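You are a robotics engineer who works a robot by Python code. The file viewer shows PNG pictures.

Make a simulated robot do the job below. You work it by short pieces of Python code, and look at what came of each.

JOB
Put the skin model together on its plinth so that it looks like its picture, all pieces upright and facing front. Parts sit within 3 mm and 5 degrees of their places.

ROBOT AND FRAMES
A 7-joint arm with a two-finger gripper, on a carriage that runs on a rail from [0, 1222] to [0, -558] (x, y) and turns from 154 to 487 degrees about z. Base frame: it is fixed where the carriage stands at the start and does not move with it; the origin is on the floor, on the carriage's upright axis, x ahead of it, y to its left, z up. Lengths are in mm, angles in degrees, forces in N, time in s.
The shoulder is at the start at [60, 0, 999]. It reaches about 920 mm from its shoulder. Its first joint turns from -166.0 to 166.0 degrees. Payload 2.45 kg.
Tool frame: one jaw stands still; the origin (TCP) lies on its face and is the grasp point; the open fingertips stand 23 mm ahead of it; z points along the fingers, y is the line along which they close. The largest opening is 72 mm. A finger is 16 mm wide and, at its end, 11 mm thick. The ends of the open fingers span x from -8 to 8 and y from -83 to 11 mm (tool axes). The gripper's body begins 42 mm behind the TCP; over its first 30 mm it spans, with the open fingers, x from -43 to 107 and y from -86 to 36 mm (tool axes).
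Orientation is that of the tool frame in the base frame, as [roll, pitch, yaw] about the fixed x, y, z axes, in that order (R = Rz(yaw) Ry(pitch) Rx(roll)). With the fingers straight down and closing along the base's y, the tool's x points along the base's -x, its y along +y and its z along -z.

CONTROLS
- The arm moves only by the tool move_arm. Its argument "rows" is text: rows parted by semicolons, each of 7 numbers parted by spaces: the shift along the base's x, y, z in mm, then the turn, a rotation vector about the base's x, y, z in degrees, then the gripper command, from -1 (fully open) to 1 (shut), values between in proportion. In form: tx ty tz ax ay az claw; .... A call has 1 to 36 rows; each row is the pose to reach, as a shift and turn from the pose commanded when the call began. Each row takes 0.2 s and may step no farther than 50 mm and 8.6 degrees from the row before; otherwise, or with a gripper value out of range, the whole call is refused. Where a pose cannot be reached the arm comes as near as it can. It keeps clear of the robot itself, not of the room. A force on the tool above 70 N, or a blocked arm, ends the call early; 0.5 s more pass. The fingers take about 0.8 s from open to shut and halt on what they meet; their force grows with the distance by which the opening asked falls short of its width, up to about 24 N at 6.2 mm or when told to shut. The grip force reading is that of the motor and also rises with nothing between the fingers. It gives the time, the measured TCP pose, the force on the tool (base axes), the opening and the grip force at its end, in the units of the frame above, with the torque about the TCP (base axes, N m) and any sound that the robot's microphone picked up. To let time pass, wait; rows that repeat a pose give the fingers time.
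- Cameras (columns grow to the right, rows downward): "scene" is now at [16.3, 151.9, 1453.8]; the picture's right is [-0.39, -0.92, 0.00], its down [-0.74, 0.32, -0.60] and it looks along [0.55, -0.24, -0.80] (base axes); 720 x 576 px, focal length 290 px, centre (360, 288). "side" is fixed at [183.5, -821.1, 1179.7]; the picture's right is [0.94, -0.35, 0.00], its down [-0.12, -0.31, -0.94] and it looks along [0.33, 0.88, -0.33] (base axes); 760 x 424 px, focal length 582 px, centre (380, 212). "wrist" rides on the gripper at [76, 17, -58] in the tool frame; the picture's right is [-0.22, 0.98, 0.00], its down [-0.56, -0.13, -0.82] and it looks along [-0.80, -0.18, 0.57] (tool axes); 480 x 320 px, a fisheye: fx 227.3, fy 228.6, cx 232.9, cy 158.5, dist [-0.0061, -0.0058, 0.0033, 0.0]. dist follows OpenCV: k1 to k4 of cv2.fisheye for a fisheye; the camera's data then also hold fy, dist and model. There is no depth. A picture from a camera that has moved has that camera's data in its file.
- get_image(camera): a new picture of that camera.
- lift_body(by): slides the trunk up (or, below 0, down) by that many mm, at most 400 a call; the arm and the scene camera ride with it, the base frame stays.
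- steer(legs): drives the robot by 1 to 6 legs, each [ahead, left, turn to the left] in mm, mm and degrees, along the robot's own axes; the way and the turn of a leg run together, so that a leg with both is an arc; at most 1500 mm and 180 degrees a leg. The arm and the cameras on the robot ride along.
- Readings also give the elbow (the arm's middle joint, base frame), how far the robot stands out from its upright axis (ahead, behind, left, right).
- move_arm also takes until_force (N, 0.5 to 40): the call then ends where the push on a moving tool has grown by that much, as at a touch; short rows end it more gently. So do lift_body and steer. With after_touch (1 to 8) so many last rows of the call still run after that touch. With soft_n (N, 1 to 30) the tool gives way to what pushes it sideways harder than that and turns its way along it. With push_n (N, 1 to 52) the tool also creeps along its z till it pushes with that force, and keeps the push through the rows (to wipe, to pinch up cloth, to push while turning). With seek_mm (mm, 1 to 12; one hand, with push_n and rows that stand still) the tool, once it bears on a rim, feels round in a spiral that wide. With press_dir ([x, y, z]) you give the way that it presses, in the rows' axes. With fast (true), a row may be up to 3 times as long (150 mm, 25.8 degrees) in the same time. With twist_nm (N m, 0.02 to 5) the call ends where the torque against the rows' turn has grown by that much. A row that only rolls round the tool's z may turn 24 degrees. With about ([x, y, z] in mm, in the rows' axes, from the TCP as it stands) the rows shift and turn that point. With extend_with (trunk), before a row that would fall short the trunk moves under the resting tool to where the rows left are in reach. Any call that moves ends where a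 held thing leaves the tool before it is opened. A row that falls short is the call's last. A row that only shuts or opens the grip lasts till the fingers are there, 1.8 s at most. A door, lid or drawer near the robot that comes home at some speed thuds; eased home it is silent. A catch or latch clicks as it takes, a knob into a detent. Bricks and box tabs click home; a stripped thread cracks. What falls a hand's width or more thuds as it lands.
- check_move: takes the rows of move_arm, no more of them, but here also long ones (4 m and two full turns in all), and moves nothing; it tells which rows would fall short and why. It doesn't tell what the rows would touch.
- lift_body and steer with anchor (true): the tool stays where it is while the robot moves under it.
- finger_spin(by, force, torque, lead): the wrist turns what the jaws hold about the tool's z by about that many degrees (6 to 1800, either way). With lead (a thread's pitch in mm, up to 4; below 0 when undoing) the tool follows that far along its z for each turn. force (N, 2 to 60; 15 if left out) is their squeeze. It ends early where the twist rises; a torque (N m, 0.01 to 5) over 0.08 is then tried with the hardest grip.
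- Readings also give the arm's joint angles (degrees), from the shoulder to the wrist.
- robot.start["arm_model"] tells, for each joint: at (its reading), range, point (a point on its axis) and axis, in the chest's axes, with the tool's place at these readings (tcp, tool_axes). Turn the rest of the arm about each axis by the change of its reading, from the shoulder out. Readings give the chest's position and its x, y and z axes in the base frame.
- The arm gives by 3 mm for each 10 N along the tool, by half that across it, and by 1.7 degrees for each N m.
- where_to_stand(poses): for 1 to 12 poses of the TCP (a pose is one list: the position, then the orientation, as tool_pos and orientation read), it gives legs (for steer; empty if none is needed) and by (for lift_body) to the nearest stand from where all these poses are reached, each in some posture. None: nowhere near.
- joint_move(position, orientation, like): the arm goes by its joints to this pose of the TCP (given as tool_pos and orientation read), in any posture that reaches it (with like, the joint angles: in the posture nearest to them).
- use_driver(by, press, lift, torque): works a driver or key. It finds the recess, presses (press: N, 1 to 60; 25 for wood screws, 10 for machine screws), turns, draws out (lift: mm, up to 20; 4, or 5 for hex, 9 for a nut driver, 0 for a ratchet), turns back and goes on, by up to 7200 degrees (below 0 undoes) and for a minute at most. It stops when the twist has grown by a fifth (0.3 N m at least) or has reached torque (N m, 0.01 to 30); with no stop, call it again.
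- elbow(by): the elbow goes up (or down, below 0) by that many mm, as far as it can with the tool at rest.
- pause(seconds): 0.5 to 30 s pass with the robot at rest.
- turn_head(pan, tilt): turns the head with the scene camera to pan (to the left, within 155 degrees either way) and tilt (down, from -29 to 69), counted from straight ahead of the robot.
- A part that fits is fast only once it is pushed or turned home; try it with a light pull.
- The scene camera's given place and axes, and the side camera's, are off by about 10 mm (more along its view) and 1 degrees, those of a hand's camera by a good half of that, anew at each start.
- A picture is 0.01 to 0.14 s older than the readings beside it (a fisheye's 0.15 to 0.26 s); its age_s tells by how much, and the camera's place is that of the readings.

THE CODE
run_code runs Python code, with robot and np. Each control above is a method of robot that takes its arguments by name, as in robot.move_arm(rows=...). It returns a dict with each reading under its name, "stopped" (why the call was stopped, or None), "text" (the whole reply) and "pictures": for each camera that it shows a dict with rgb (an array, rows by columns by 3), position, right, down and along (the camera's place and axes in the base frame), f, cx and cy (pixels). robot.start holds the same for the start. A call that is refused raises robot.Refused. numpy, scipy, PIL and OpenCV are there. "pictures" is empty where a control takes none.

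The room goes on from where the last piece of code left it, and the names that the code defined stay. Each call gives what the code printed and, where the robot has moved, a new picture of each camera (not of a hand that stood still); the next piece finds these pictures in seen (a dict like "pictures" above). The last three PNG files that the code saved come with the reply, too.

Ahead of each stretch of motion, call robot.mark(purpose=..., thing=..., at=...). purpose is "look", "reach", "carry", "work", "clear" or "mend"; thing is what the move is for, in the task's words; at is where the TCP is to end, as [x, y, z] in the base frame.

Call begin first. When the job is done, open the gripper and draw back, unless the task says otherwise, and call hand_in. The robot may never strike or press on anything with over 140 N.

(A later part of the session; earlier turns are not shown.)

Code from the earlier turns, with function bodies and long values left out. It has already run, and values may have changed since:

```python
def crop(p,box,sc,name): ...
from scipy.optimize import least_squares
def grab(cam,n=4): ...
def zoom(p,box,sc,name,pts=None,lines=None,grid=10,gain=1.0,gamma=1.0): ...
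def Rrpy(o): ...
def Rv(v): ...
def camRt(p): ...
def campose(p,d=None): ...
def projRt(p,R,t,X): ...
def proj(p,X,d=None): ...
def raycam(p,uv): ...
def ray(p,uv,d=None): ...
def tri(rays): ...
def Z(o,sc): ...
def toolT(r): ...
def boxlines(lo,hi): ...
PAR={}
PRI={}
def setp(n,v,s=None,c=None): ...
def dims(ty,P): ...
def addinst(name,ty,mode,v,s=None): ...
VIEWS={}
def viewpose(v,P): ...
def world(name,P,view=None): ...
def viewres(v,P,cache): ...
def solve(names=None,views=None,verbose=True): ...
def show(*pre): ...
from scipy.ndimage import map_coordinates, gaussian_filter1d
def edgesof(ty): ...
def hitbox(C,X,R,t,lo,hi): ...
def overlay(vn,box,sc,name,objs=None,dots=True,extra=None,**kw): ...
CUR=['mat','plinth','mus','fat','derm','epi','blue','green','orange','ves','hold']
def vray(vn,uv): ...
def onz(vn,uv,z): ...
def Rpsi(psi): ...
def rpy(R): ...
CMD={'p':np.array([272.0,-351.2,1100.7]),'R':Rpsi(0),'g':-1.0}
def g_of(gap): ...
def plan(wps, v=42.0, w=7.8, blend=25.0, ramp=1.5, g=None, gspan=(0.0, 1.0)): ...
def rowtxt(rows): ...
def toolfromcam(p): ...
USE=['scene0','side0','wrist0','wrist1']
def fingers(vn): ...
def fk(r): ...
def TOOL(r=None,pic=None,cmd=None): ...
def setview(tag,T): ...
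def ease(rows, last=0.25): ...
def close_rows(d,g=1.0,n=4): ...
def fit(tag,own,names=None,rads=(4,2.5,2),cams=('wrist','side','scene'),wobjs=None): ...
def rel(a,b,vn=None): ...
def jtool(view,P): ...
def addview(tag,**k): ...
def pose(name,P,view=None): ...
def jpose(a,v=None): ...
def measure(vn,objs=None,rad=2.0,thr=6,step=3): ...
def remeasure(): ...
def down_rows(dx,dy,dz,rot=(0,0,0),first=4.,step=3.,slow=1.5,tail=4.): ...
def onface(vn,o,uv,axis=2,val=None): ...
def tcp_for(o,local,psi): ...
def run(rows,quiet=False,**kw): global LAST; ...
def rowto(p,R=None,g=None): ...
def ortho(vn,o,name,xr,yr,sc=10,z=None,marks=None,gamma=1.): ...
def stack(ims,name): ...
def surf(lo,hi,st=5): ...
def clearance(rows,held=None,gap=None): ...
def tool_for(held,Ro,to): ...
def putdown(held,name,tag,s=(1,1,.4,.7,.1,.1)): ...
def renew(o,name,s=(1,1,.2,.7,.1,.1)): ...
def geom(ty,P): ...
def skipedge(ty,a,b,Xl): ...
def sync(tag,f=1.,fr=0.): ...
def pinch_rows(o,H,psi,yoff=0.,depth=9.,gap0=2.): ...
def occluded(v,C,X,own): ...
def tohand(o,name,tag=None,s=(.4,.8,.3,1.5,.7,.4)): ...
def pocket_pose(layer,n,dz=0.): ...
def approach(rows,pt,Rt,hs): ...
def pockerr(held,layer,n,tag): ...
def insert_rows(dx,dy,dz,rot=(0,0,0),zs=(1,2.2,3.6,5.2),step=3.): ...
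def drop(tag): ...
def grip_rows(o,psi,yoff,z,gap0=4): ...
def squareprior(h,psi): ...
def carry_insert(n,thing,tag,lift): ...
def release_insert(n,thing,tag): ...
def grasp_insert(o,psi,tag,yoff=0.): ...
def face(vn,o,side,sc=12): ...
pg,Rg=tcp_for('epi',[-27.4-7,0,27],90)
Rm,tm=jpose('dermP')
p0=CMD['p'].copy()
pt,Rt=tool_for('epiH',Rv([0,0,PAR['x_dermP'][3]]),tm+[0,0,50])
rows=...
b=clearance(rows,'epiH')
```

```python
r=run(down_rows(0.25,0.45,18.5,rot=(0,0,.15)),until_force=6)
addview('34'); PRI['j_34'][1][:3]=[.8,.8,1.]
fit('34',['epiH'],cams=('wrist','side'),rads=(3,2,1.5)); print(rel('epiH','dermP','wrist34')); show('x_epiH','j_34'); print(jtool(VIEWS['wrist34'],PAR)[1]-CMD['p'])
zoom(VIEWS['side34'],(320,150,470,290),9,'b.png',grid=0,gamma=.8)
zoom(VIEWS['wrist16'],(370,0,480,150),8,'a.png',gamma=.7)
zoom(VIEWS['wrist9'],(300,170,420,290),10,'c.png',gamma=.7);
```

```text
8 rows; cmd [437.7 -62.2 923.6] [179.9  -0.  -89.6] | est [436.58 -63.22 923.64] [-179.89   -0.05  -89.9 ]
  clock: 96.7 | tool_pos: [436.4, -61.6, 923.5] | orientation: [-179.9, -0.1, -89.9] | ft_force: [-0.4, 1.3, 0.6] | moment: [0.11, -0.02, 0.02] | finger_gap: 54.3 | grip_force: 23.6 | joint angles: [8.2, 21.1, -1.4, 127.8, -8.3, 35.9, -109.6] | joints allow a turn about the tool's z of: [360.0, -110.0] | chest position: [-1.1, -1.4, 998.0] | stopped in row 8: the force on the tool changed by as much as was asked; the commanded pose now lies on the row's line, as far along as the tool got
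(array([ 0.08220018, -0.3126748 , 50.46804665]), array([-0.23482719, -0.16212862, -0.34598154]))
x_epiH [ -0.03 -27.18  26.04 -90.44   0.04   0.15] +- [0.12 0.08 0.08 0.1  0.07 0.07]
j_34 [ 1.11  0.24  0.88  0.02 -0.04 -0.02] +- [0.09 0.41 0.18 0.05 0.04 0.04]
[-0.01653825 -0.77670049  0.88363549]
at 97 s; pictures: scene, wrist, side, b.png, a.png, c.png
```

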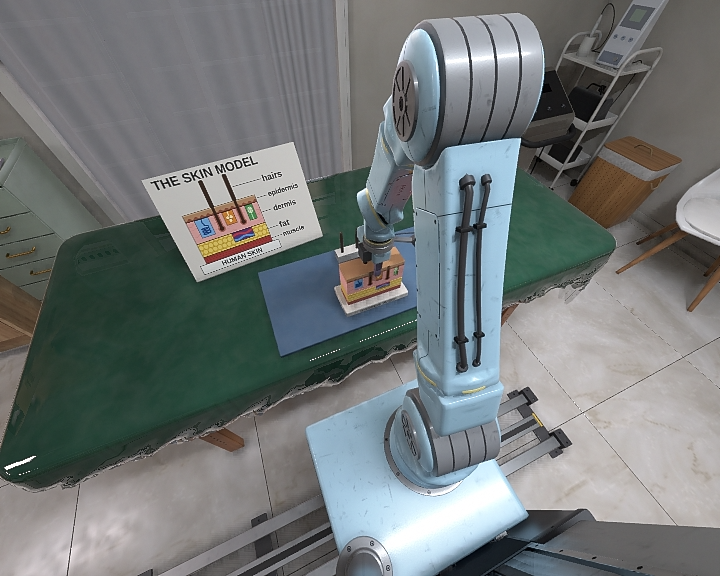

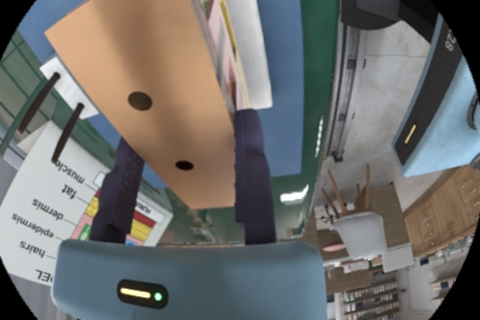

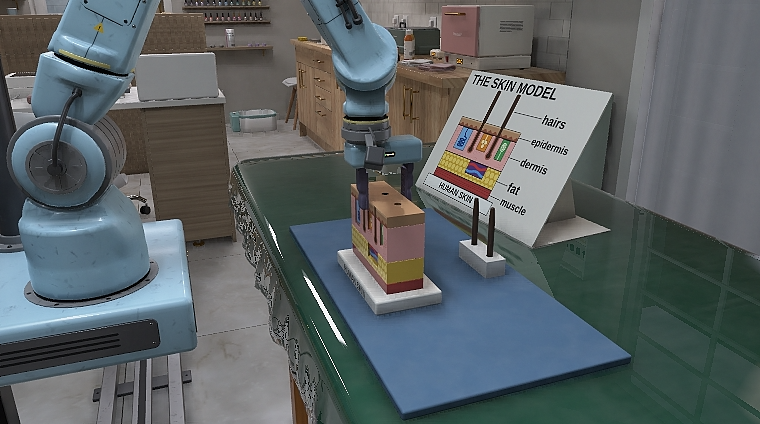

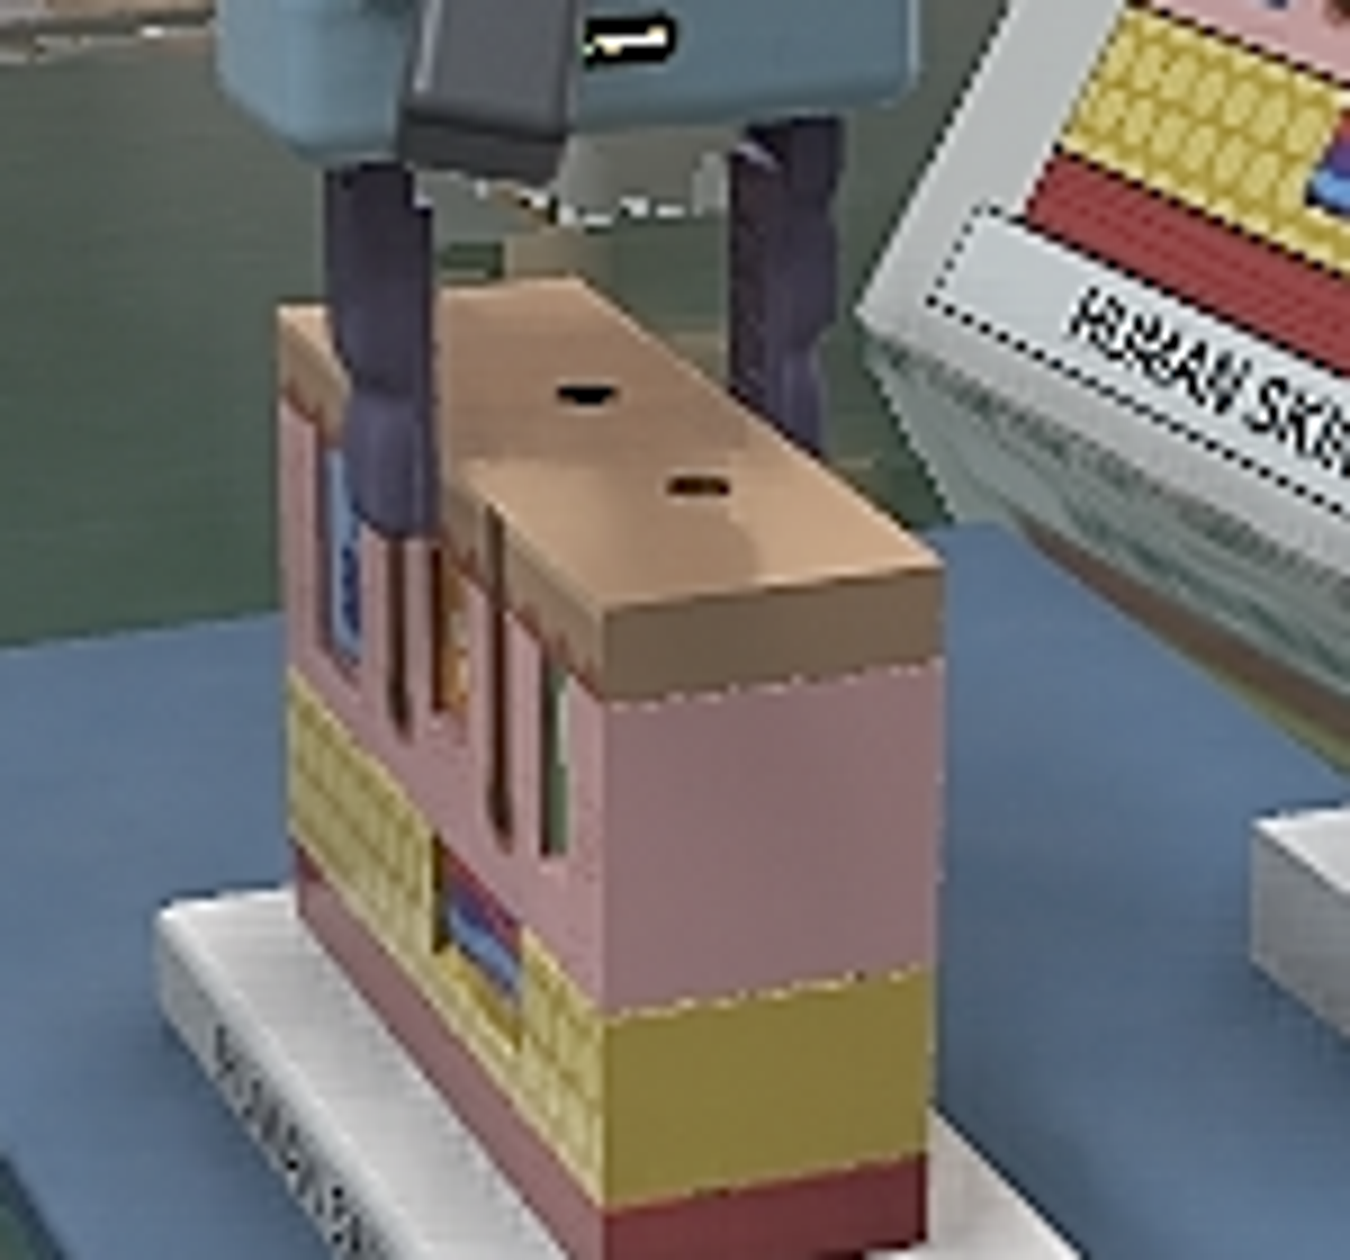

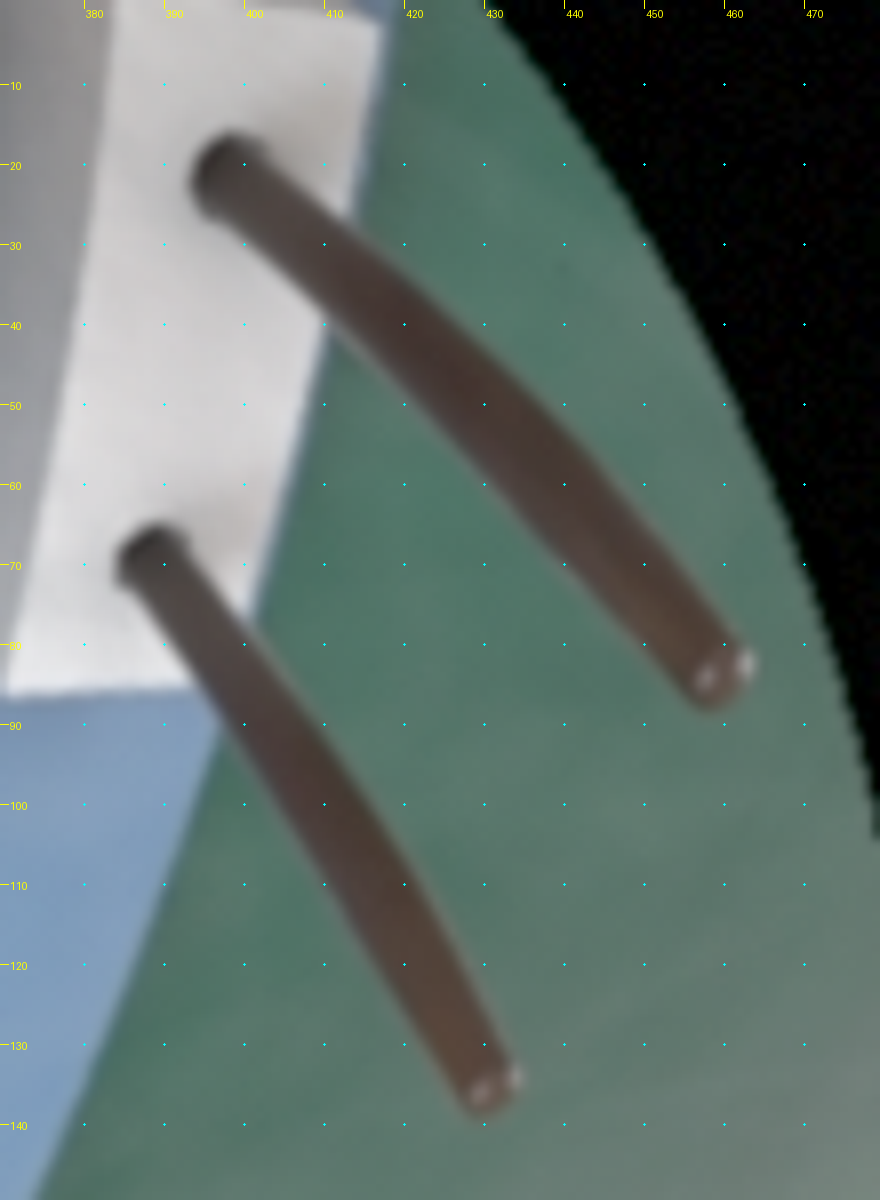

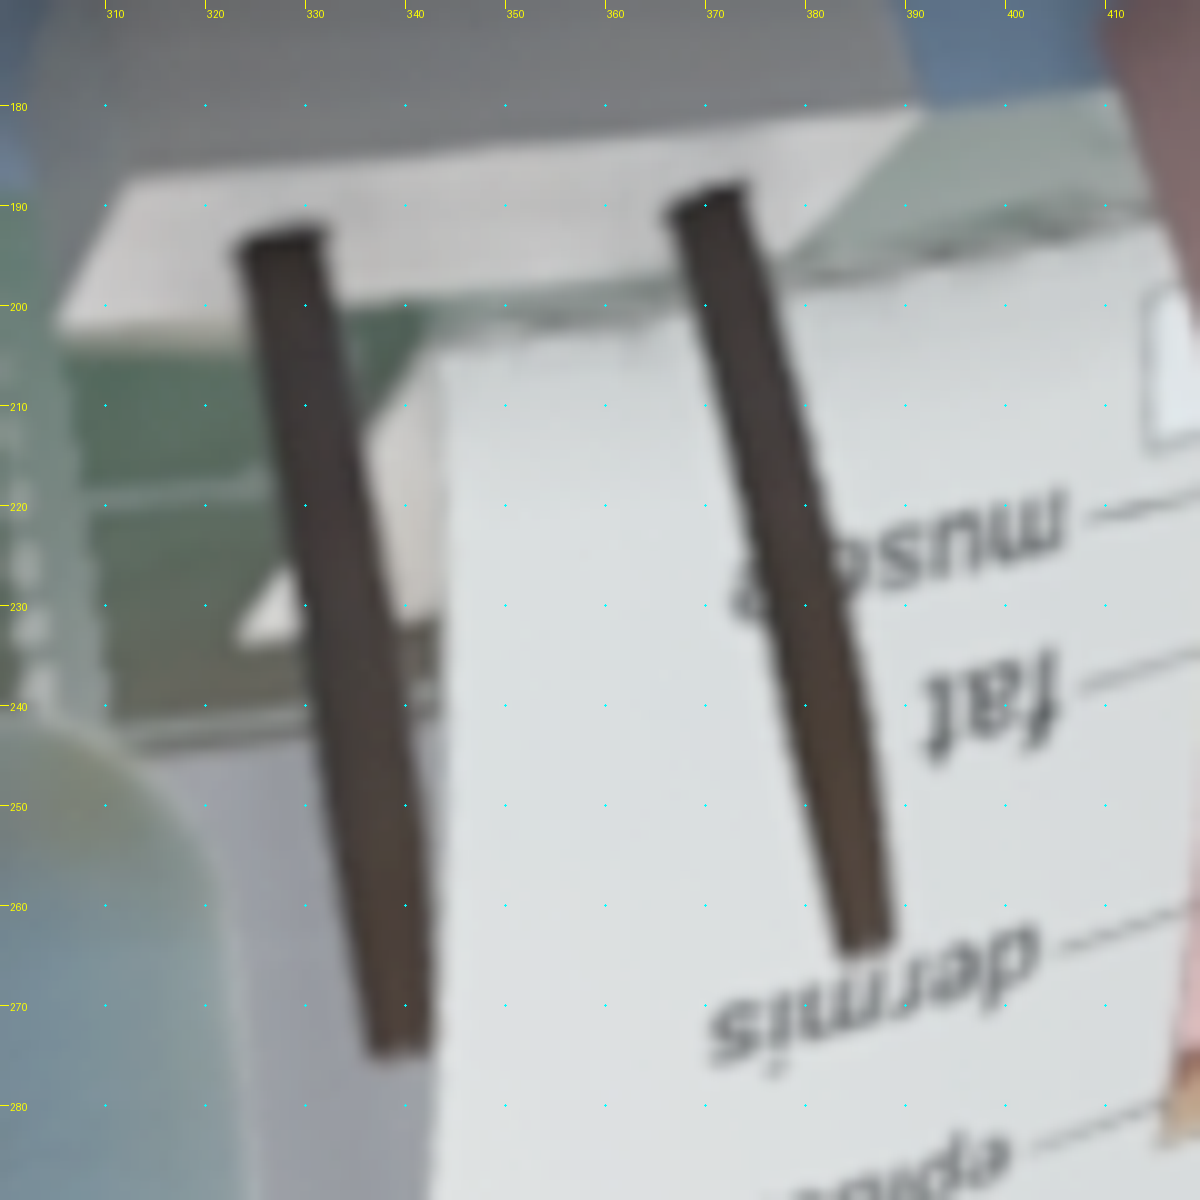

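```python
def hair_obs(vn,A,B,ts,r0=4.,win=2.5):
    v=VIEWS[vn]; R,t=viewpose(v,PAR); img=(v['rgb']/255.)**1.5; out=[]
    ax=(B-A)/np.linalg.norm(B-A)
    for s in ts:
        X=A+ax*s; n=np.cross(ax,X-t); n/=np.linalg.norm(n); px=np.linalg.norm(X-t)/v['f']
        ss=np.arange(-r0-win-3,r0+win+3.01,.1)
        uv=projRt(v,R,t,(X+ss[:,None,None]*n+np.linspace(-1.5,1.5,5)[None,:,None]*ax).reshape(-1,3)).reshape(len(ss),5,2)
        if uv.min()<1 or uv[...,0].max()>img.shape[1]-2 or uv[...,1].max()>img.shape[0]-2: continue
        g=np.sqrt(sum(gaussian_filter1d(map_coordinates(img[...,c],[uv[...,1],uv[...,0]],order=1).mean(1),6*px,order=1)**2 for c in range(3)))
        e=[ss[m][np.argmax(g[m])] for m in (np.abs(ss+r0)<win,np.abs(ss-r0)<win)]
        out.append((s,n,(X+n*(e[0]+e[1])/2)@n,e[1]-e[0],px,(e[0]+e[1])/2))
    return out
def hair_fit(vns,A,B,ts,verbose=True):
    for it in range(3):
        O=[o for vn in vns for o in hair_obs(vn,A,B,ts,win=2.5 if it<2 else 2.)]; L=np.linalg.norm(B-A)
        def f(x):
            a=A+[x[0],x[1],0]; b=B+[x[2],x[3],0]
            return np.r_[[((a+(b-a)*s/L)@n-c)/(.3*px) for s,n,c,w,px,_ in O],x/3]
        so=least_squares(f,np.zeros(4),loss='soft_l1'); x=so.x; A=A+[x[0],x[1],0]; B=B+[x[2],x[3],0]
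    if verbose: print(A.round(2),B.round(2),'rms',np.sqrt(np.median(so.fun**2)).round(2),'dia',[(int(s),round(float(np.median([o[3] for o in O if o[0]==s])),1)) for s in ts])
    return A,B
HA={}
a8=Z((370,0),8); c10=Z((300,170),10)
for k,y,u1,u2 in(('L',-37.5,(716,675),(866,950)),('R',-87.5,(488,1088),(402,1058))):
    top=tri([vray('wrist16',a8(*u1)),vray('wrist9',c10(*u2))]); print(k,top)
    HA[k]=hair_fit(['wrist9','wrist16','wrist17','wrist21','wrist33','wrist3','wrist4','side0','wrist23'],np.array([630,y,806.]),np.array([630,y,886.]),np.arange(8,79,7))
show('x_hold','d_hold')
```

```text
L (array([630.99489512, -37.20531686, 884.73091597]), [np.float64(0.22388109225490355), np.float64(0.223881092254737)])
[630.76 -37.68 806.  ] [630.84 -37.89 886.  ] rms 1.11 dia [(8, 9.3), (15, 9.1), (22, 9.4), (29, 9.0), (36, 9.1), (43, 9.1), (50, 9.2), (57, 9.1), (64, 8.2), (71, 7.4), (78, 6.4)]
R (array([630.9303599 , -87.38936829, 884.97507324]), [np.float64(0.5813971489883238), np.float64(0.5813971489883882)])
[631.05 -88.04 806.  ] [630.54 -87.75 886.  ] rms 1.05 dia [(8, 9.2), (15, 8.9), (22, 8.8), (29, 8.9), (36, 8.9), (43, 9.1), (50, 9.0), (57, 8.7), (64, 8.1), (71, 7.3), (78, 6.3)]
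d_hold [34.14 89.59 27.39] +- [0.19 0.29 0.12]
x_hold [630.71 -63.01   0.05] +- [0.16 0.18 0.18]
at 97 s; pictures: none, as the robot has not moved
```

```python
CMD['p']=CMD['p']+[0,-.5,.2]; p0=CMD['p'].copy()
putdown('epiH','epiP','34',s=(.5,.7,.4,.4,.1,.1)); PAR['x_epiP'][2]=PRI['x_epiP'][0][2]=898.1
HAIRS={k:np.r_[HA[k][1][:2],885.] for k in HA}
def hair_grasp(k,gap):
    A,B=HA[k]; c=A+(B-A)*(850-806)/80; return np.array([c[0],c[1]+4.5+gap,860.])
pg=hair_grasp('L',4); Rg=Rpsi(0)
g0=CMD['g']; CMD['g']=g_of(64)
rows=approach(plan([(p0+[-3,0,3],None),(p0+[-3,0,46],None),(np.r_[pg[:2],p0[2]+40],Rg),(pg+[0,0,60],None)],blend=[2,20,30],g=g_of(22),gspan=(.3,1)),pg,Rg,[56.6,56])
b=clearance(rows); CMD['g']=g0
assert min(v[0] for k,v in b.items() if k not in('dermP','epiP'))>7
robot.mark(purpose='clear',thing='epidermis layer',at=(p0+[-3,0,40]).round(1).tolist())
r=run([[0,0,0,0,0,0,g_of(64)]],quiet=True)
robot.mark(purpose='reach',thing='left hair',at=pg.round(1).tolist())
r=run(rows); addview('35'); PRI['j_35'][1][:3]=[.9,.9,1.5]
fit('35',['epiP'],cams=('wrist','side'),rads=(4,2,1.5)); solve(views=USE,verbose=False)
show('x_epiP','x_dermP','j_35'); print(jtool(VIEWS['wrist35'],PAR)[1]-CMD['p'])
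print([(o[0],round(o[5],1),round(o[3],1)) for o in hair_obs('wrist35',*HA['L'],[8,20,32,44,56])])
overlay('wrist35',(100,0,400,240),4.5,'a.png',grid=0,gamma=.8,extra=[np.linspace(*HA[k],10) for k in HA])
```

```text
clearance {'dermP': (5.8, 0.25), 'epiP': (0.4, 0.25), 'hairL': (9.2, 17.0), 'hairR': (22.9, 17.0)}
17 rows; cmd [630.8 -29.3 916. ] [-180.    0. -180.] | est [629.99 -29.03 915.02] [ 179.95    0.02 -179.98]
  clock: 101.0 | tool_pos: [631.3, -28.7, 914.7] | orientation: [180.0, 0.1, -180.0] | ft_force: [0.3, 0.3, -0.6] | moment: [-0.02, 0.02, -0.01] | finger_gap: 21.8 | grip_force: 0.0 | joint angles: [-10.3, 43.3, -21.0, 88.3, 1.9, 60.6, -33.1] | joints allow a turn about the tool's z of: [290.0, -180.0] | chest position: [-1.1, -1.4, 997.6]
x_dermP [464.88 -62.58 848.04  -0.01   0.06  -0.04] +- [0.1  0.14 0.13 0.05 0.04 0.07]
x_epiP [465.03 -62.66 898.52  -0.06  -0.03  -0.05] +- [0.26 0.56 0.23 0.17 0.07 0.09]
j_35 [ 1.02  1.22  1.89 -0.01 -0.    0.  ] +- [0.35 0.48 0.5  0.05 0.05 0.05]
[0.49108834 1.39116312 1.2590077 ]
[(8, np.float64(-0.8), np.float64(8.8)), (20, np.float64(-0.6), np.float64(9.4)), (32, np.float64(-0.7), np.float64(8.8)), (44, np.float64(-0.7), np.float64(7.9)), (56, np.float64(-0.5), np.float64(8.4))]
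at 101 s; pictures: scene, wrist, side, a.png
```

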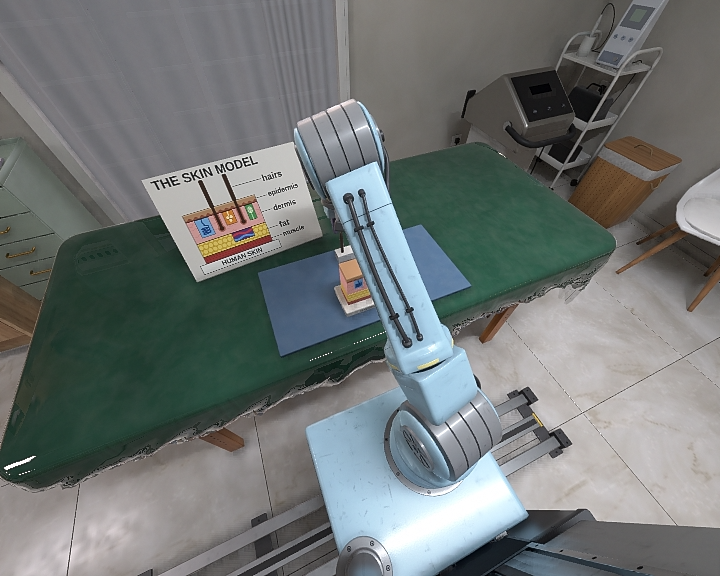

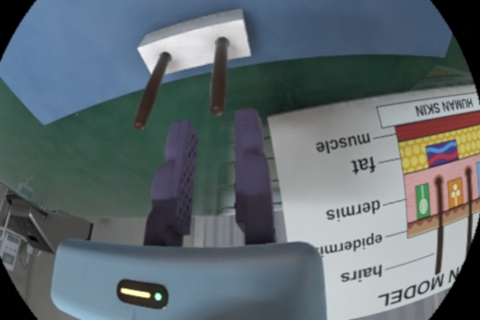

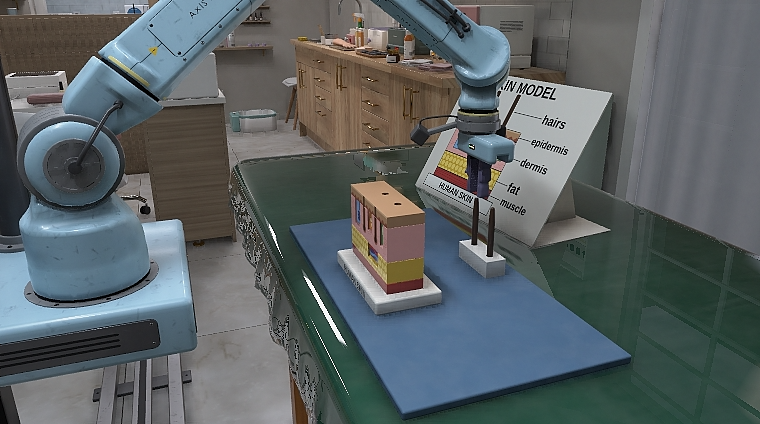

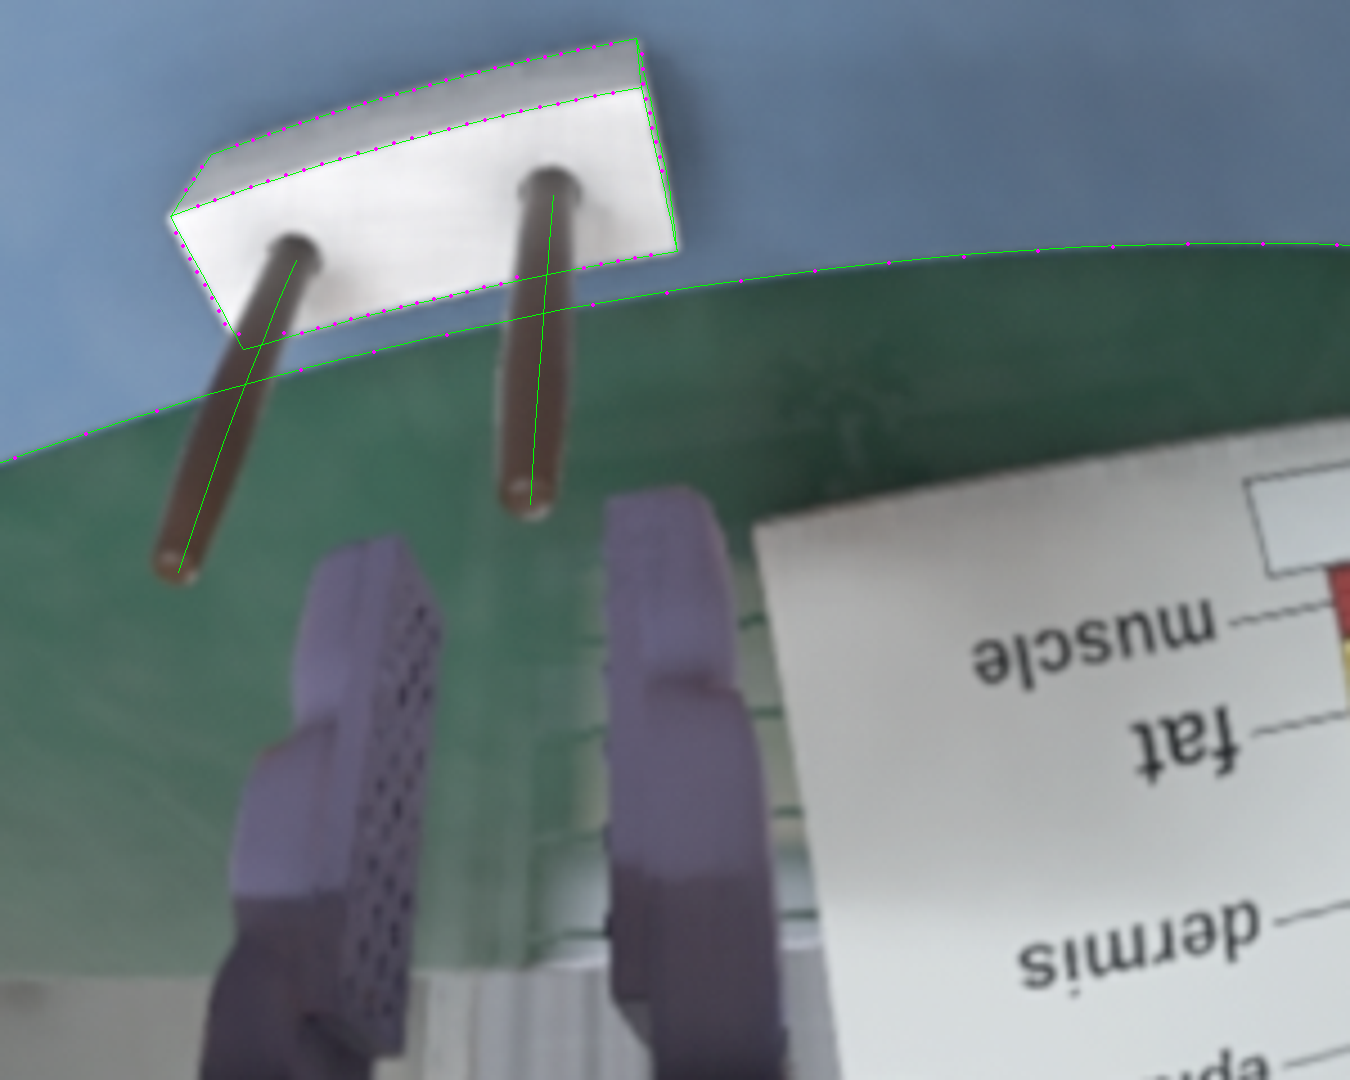

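```python
sync('35',.8,.5)
for k in HA: HA[k]=(HA[k][0]+[0,-.4,0],HA[k][1]+[0,-.4,0])
pg=hair_grasp('L',2.2)
rows=approach(plan([(pg+[0,0,2.5],Rpsi(0))],v=20),pg,Rpsi(0),[.3,0]); b=clearance(rows)
r=run(rows); addview('36'); PRI['j_36'][1][:3]=[.9,.9,1.5]
fit('36',[],cams=('wrist',),rads=(4,2,1.5)); show('j_36'); print(jtool(VIEWS['wrist36'],PAR)[1]-CMD['p'])
for k in HA: print([(int(o[0]),round(float(o[5]),1),round(float(o[3]),1)) for o in hair_obs('wrist36',*HA[k],[8,14,20,26,32,44,56])])
overlay('wrist36',(100,40,340,260),5.5,'a.png',grid=0,gamma=.8,extra=[np.linspace(*HA[k],10) for k in HA])
zoom(VIEWS['side36'],(410,140,530,290),8,'b.png',grid=0,gamma=.7);
```

```text
sync [0.49 1.39 1.26] [ 0.04 -0.03  0.03]
clearance {'hairL': (2.4, 7.0), 'hairR': (14.3, 7.0)}
7 rows; cmd [630.8 -31.5 860. ] [-180.    0. -180.] | est [629.73 -33.1  859.03] [ 179.97    0.07 -179.95]
  clock: 102.5 | tool_pos: [630.5, -30.7, 858.7] | orientation: [180.0, 0.1, -180.0] | ft_force: [0.0, -0.1, -0.4] | moment: [0.0, -0.02, 0.01] | finger_gap: 21.8 | grip_force: 0.0 | joint angles: [-8.7, 47.9, -19.0, 90.1, 5.9, 52.8, -32.5] | joints allow a turn about the tool's z of: [290.0, -180.0] | chest position: [-1.0, -1.4, 997.6]
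j_36 [ 1.04  0.96  2.28 -0.01 -0.01 -0.  ] +- [0.36 0.37 0.46 0.05 0.05 0.05]
[-0.03430679 -0.64628631  1.30161188]
[(8, -0.3, 9.0), (14, -0.1, 9.2), (20, 0.4, 9.7), (26, -0.4, 10.5), (32, 0.2, 9.1), (44, 0.1, 9.3), (56, 0.0, 9.7)]
[(8, -0.4, 9.4), (14, -0.5, 9.5), (20, -0.7, 8.6), (26, -0.4, 8.5), (32, -0.4, 8.7), (44, -0.2, 9.0), (56, -0.3, 9.4)]
at 103 s; pictures: scene, wrist, side, a.png, b.png
```

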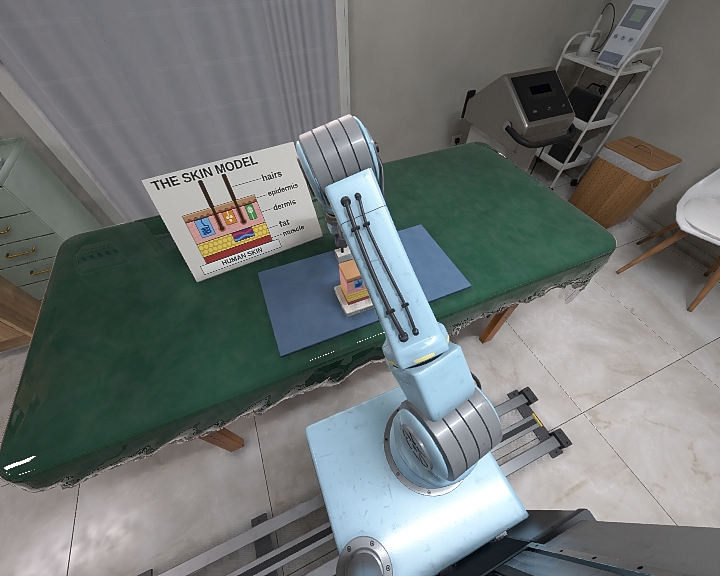

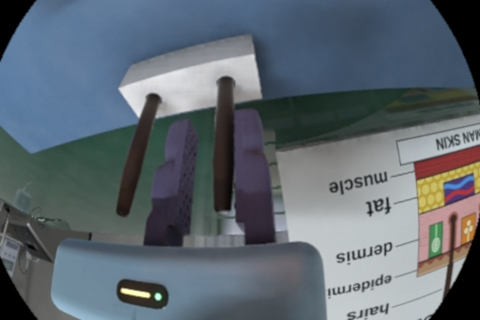

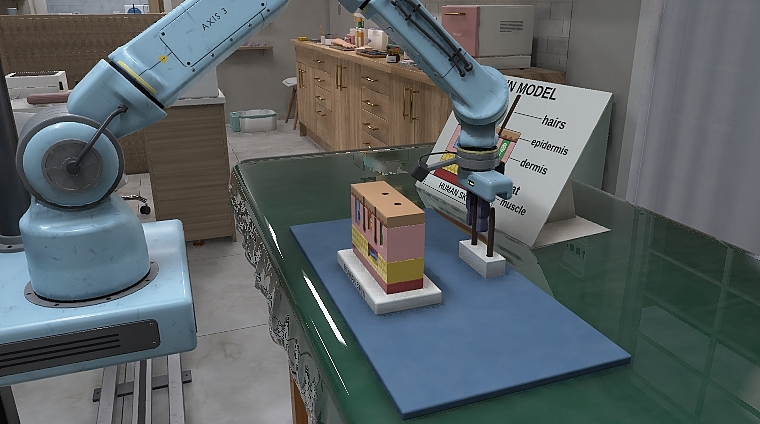

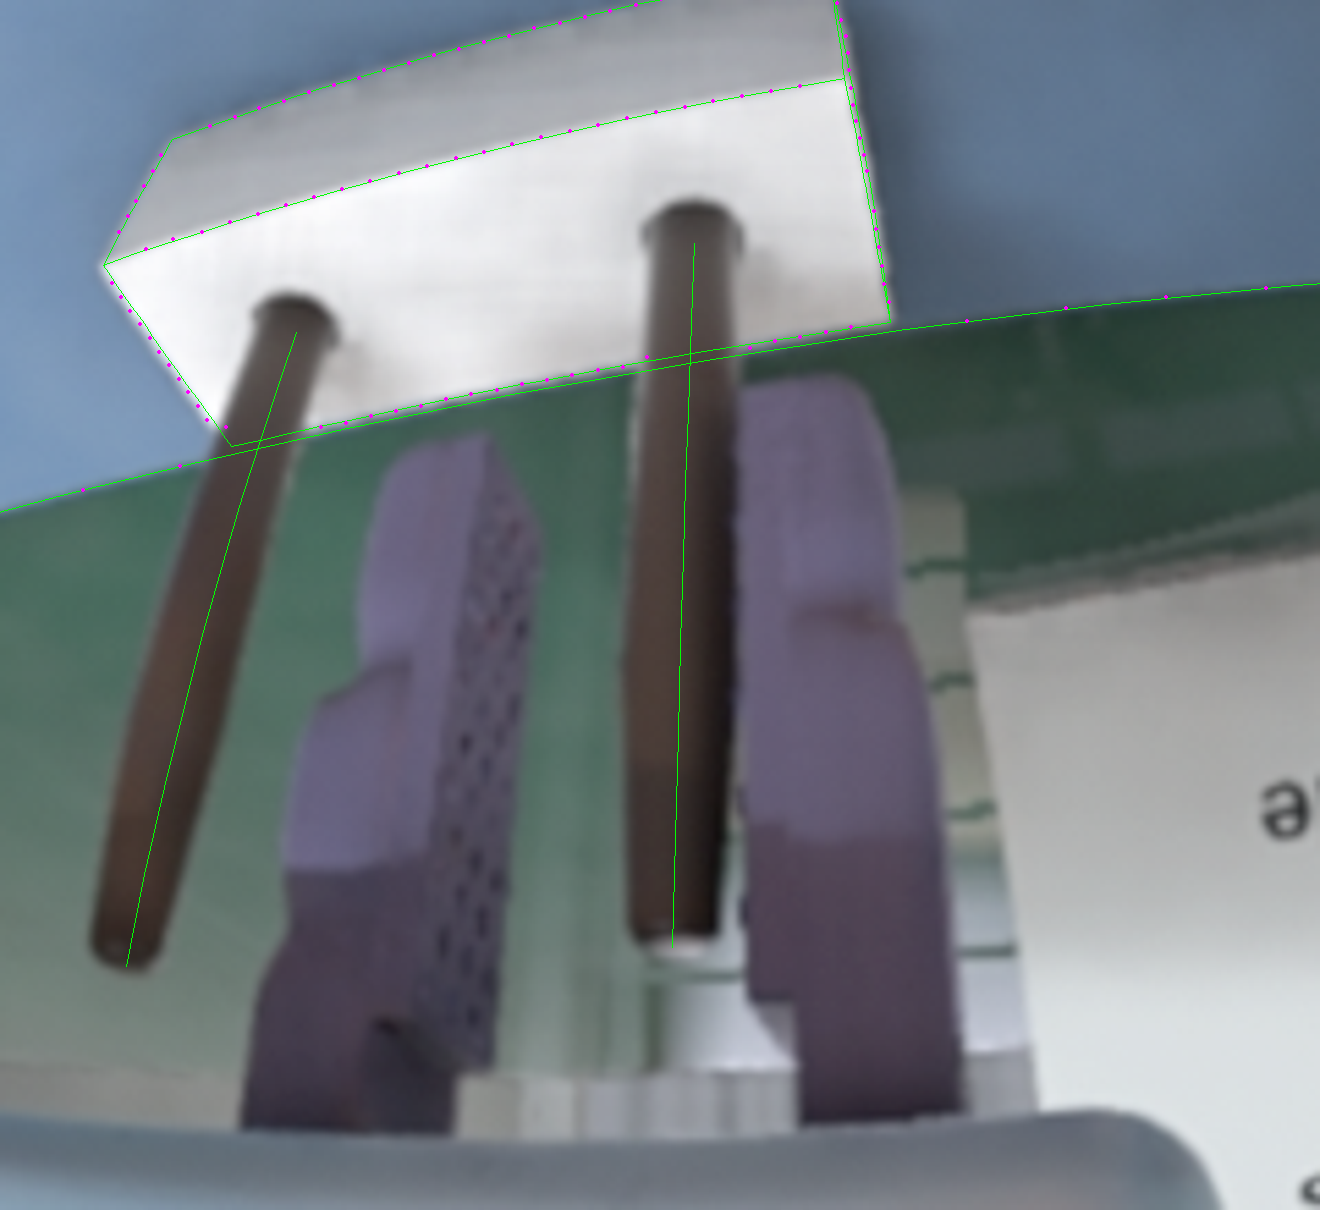

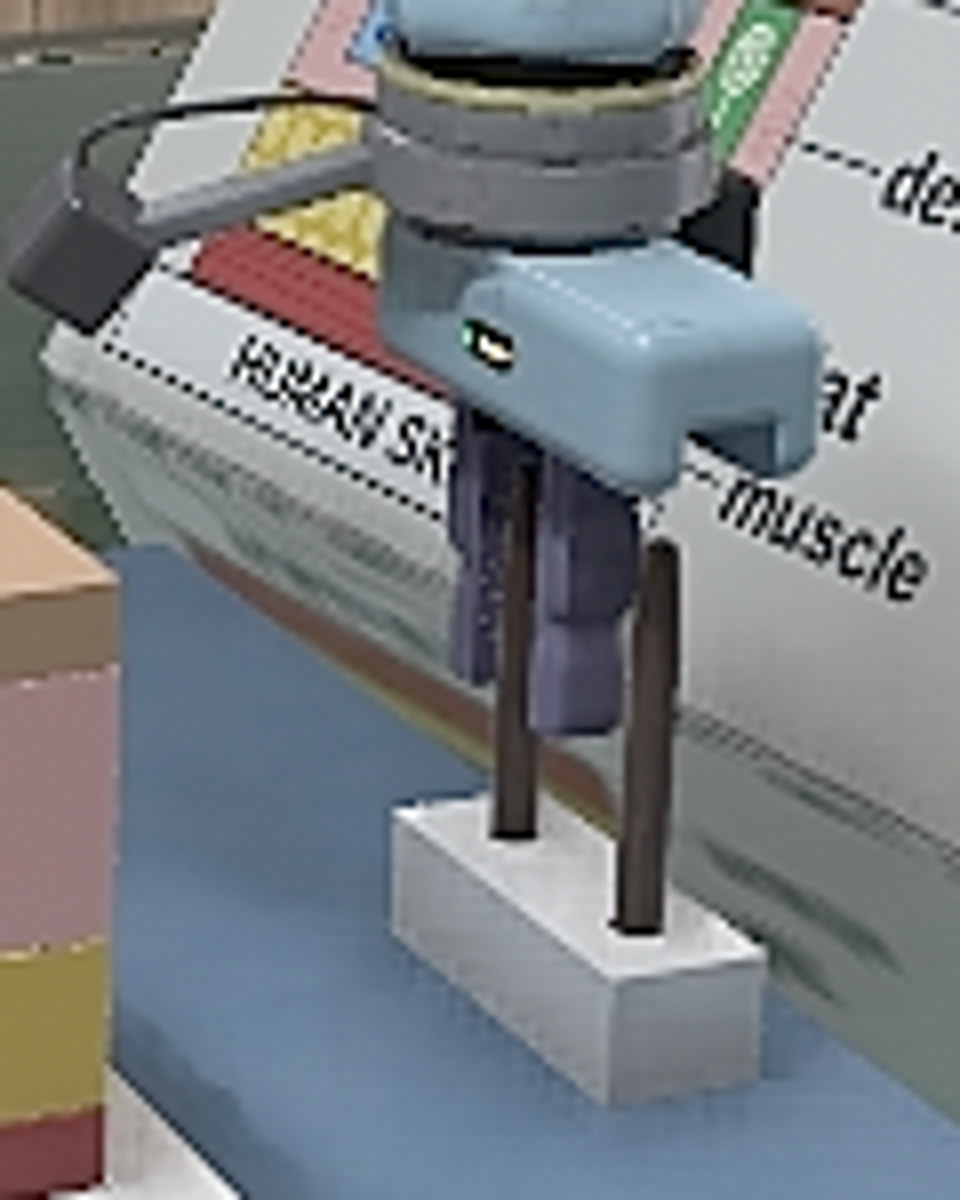

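```python
sync('36',1,.5)
pg=hair_grasp('L',-.1); pg[2]=CMD['p'][2]
r=run([rowto(pg+[0,.4,0],None,g_of(16)),rowto(pg,None,g_of(12.2)),rowto(pg,None,1)]); addview('37'); PRI['j_37'][1][:3]=[.9,.9,1.5]
fit('37',[],cams=('wrist',),rads=(4,2,1.5)); show('j_37'); print(jtool(VIEWS['wrist37'],PAR)[1]-CMD['p'])
print([(int(o[0]),round(float(o[5]),1),round(float(o[3]),1)) for o in hair_obs('wrist37',*HA['L'],[8,14,20,26,32,44,56])])
print([(int(o[0]),round(float(o[5]),1),round(float(o[3]),1)) for o in hair_obs('side37',*HA['L'],[4,8,14,20])])
overlay('wrist37',(100,40,340,260),5.5,'a.png',grid=0,gamma=.8,extra=[np.linspace(*HA[k],10) for k in HA])
```

```text
sync [-0.03 -0.65  1.3 ] [ 0.02 -0.07  0.05]
3 rows; cmd [630.8 -33.8 861.3] [ 180.    0. -180.] | est [629.45 -34.42 858.24] [179.95  -0.06 180.  ]
  clock: 103.5 | tool_pos: [630.3, -33.6, 857.4] | orientation: [180.0, 0.0, -180.0] | ft_force: [-0.3, 0.0, 0.0] | moment: [-0.01, 0.02, 0.04] | finger_gap: 8.2 | grip_force: 24.3 | joint angles: [-8.5, 48.0, -18.9, 90.0, 5.8, 53.0, -32.7] | joints allow a turn about the tool's z of: [290.0, -180.0] | chest position: [-1.1, -1.4, 997.6]
j_37 [ 1.5   1.05  1.32 -0.01 -0.01  0.  ] +- [0.36 0.37 0.45 0.05 0.05 0.05]
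[ 0.15015863  0.4210227  -1.74253994]
[(8, 0.1, 8.9), (14, 0.2, 9.1), (20, 0.8, 9.7), (26, -0.7, 9.0), (32, -1.4, 10.0), (44, -1.3, 10.2), (56, -0.9, 9.3)]
[(4, 0.5, 9.5), (8, 0.2, 8.8), (14, 0.4, 8.2), (20, 0.3, 8.9)]
at 104 s; pictures: scene, wrist, side, a.png
```

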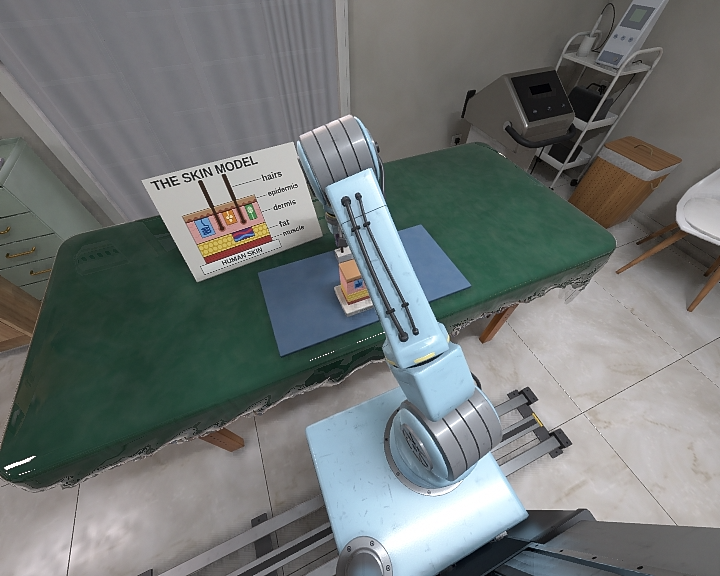

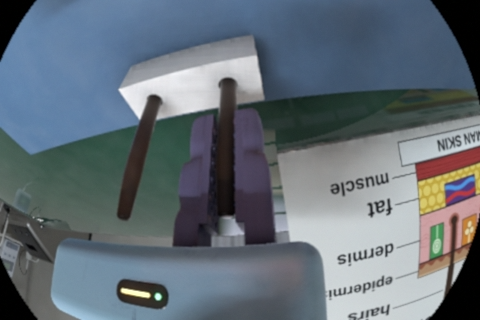

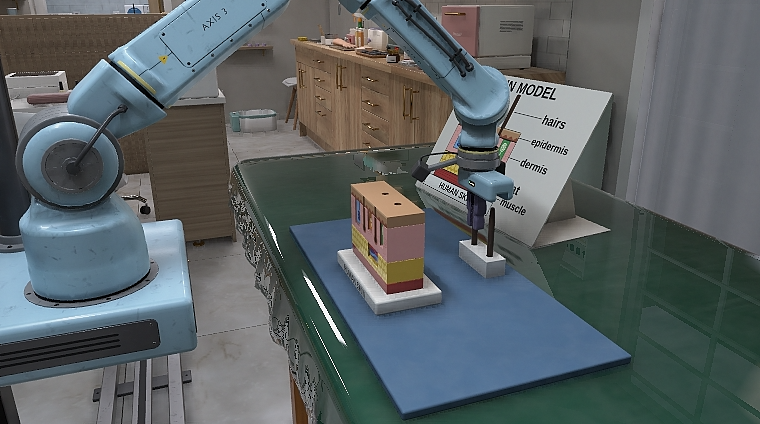

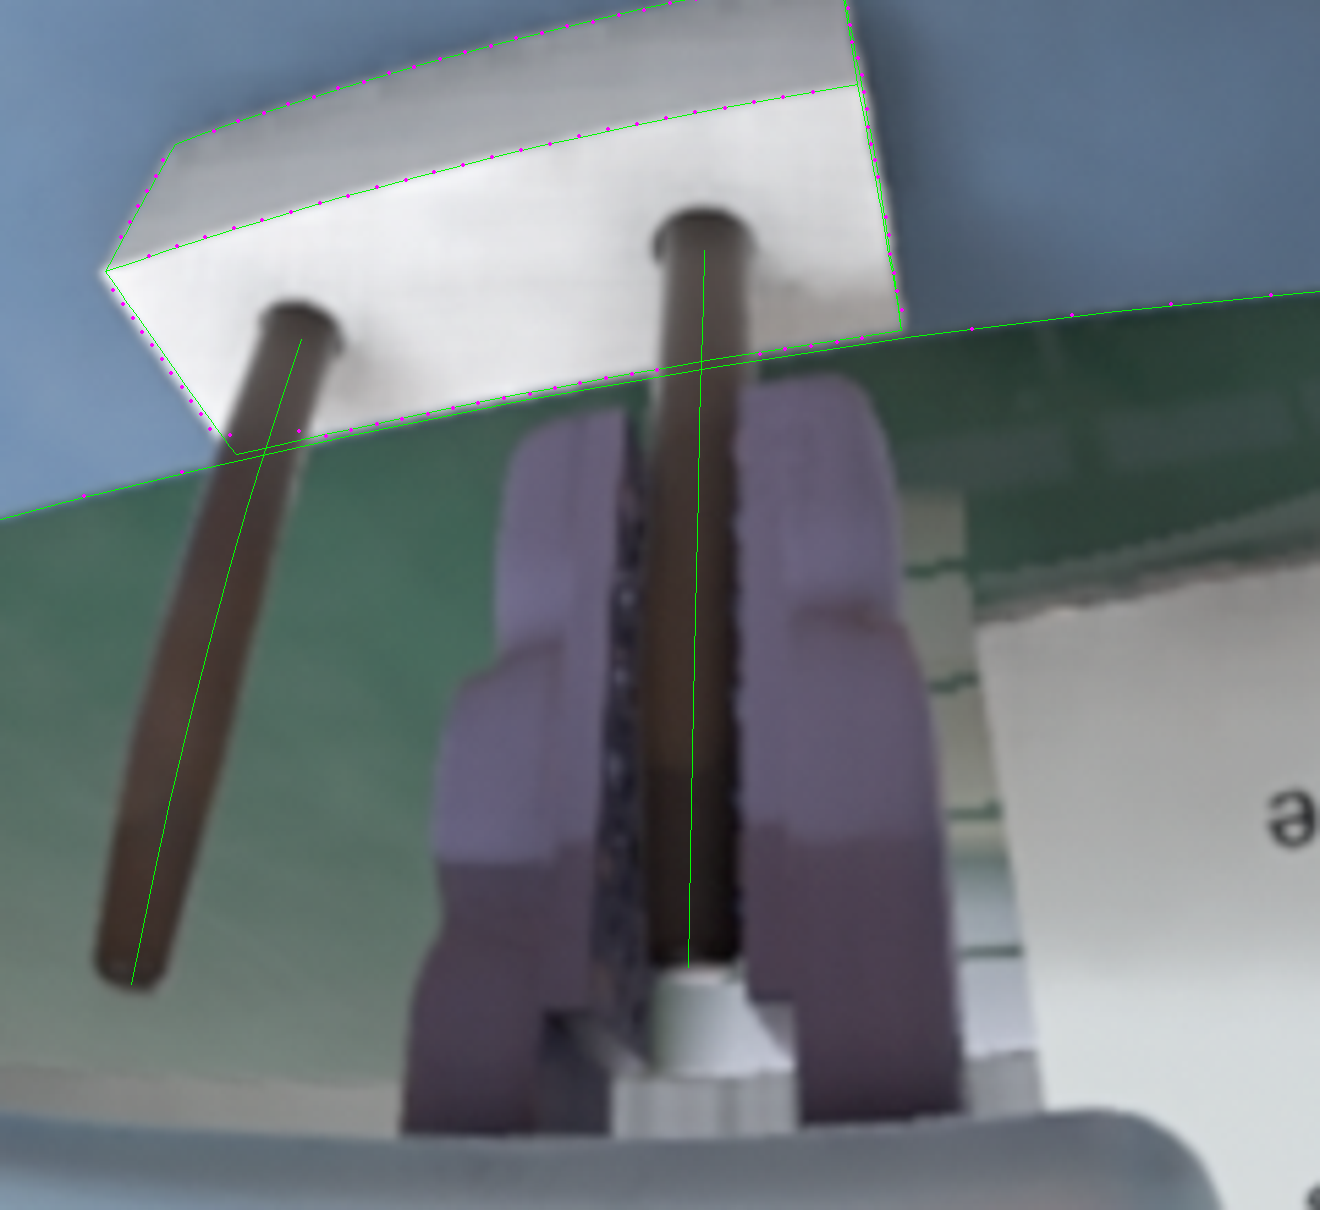

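```python
sync('37',1,.5)
setp('d_hair',[9,9,107],[.01,.01,.01]); PRI['holes']=(np.array([6.05,16.3,-33.5]),np.array([.1,.1,.1])); PAR['holes'][:]=[6.05,16.3,-33.5]
def hole(k):
    R,t=jpose('epiP'); return t+R@np.array(geom('epi',PAR)['h'+k])
def carry_hair(k,thing,tag,zb,hov=4):
    h='hair'+k+'H'; addinst(h,'hair','hand',[0,-4.3,zb,0,0,0],.01); CUR.append(h); HAIRS.pop(k)
    pt,Rt=tool_for(h,np.eye(3),hole(k)); p0=CMD['p'].copy(); print(pt)
    rows=approach(plan([(np.r_[p0[:2],pt[2]+28],None),(pt+[0,0,26],Rt),(pt+[0,0,hov+5.5],Rt)],blend=[75,14],v=32,ramp=2.5),pt,Rt,[hov+2.4,hov+.9,hov+.2,hov])
    b=clearance(rows,h); assert min([99]+[v[0] for n,v in b.items() if n not in('epiP','hold')])>8 and b['epiP'][0]>hov-.5
    print('first rows',rows[:5,:3].round(1).tolist())
    robot.mark(purpose='carry',thing=thing,at=(pt-[0,0,48]).round(1).tolist())
    r=run(rows); addview(tag); PRI['j_'+tag][1][:3]=[.9,.9,1.5]
    ob=[n for n in CUR if n!=h]
    fit(tag,['epiP'],cams=('wrist','side'),rads=(4,2,1.5),wobjs=ob); solve(views=USE,verbose=False)
    show('x_epiP','j_'+tag); print('true-cmd',jtool(VIEWS['wrist'+tag],PAR)[1]-CMD['p'])
carry_hair('L','left hair','38',81.5,3)
def circ(c,r): return np.array([c+[r*np.cos(a),r*np.sin(a),0] for a in np.linspace(0,2*np.pi,40)])
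overlay('wrist38',(170,10,290,130),10,'a.png',grid=10,gamma=.7,objs=['epiP'],extra=[circ(hole('L'),5.4)])
overlay('side38',(350,130,420,220),14,'b.png',grid=10,gamma=.7,objs=['epiP','hairLH'],dots=False)
```

```text
sync [ 0.15  0.42 -1.74] [ 0.03  0.09 -0.02]
[471.08640982 -42.05908469 995.74534396]
clearance {'dermP': (19.2, 17.0), 'epiP': (3.0, 17.0), 'hold': (0.0, 0.25), 'hairR': (18.0, 0.25)}
first rows [[0.0, 0.0, 5.9], [0.0, 0.0, 23.5], [0.0, 0.0, 51.5], [0.0, 0.0, 80.9], [-1.9, -0.1, 110.2]]
17 rows; cmd [471.1 -42.1 998.7] [-180.    0. -180.] | est [469.61 -43.78 996.89] [ 179.97   -0.1  -179.96]
  clock: 107.0 | tool_pos: [470.5, -43.1, 996.5] | orientation: [180.0, 0.0, -180.0] | ft_force: [0.2, -0.3, -1.0] | moment: [-0.01, -0.01, -0.02] | finger_gap: 8.2 | grip_force: 23.7 | joint angles: [-15.0, 18.1, -25.4, 117.3, -4.0, 54.7, -31.1] | joints allow a turn about the tool's z of: [320.0, -160.0] | chest position: [-1.1, -1.4, 998.0]
x_epiP [464.74 -62.69 898.64   0.05   0.    -0.16] +- [0.13 0.24 0.16 0.08 0.06 0.08]
j_38 [0.72 0.33 1.78 0.05 0.01 0.02] +- [0.16 0.28 0.18 0.04 0.04 0.04]
true-cmd [-0.74807864 -1.39694018 -0.07761748]
at 107 s; pictures: scene, wrist, side, a.png, b.png
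```

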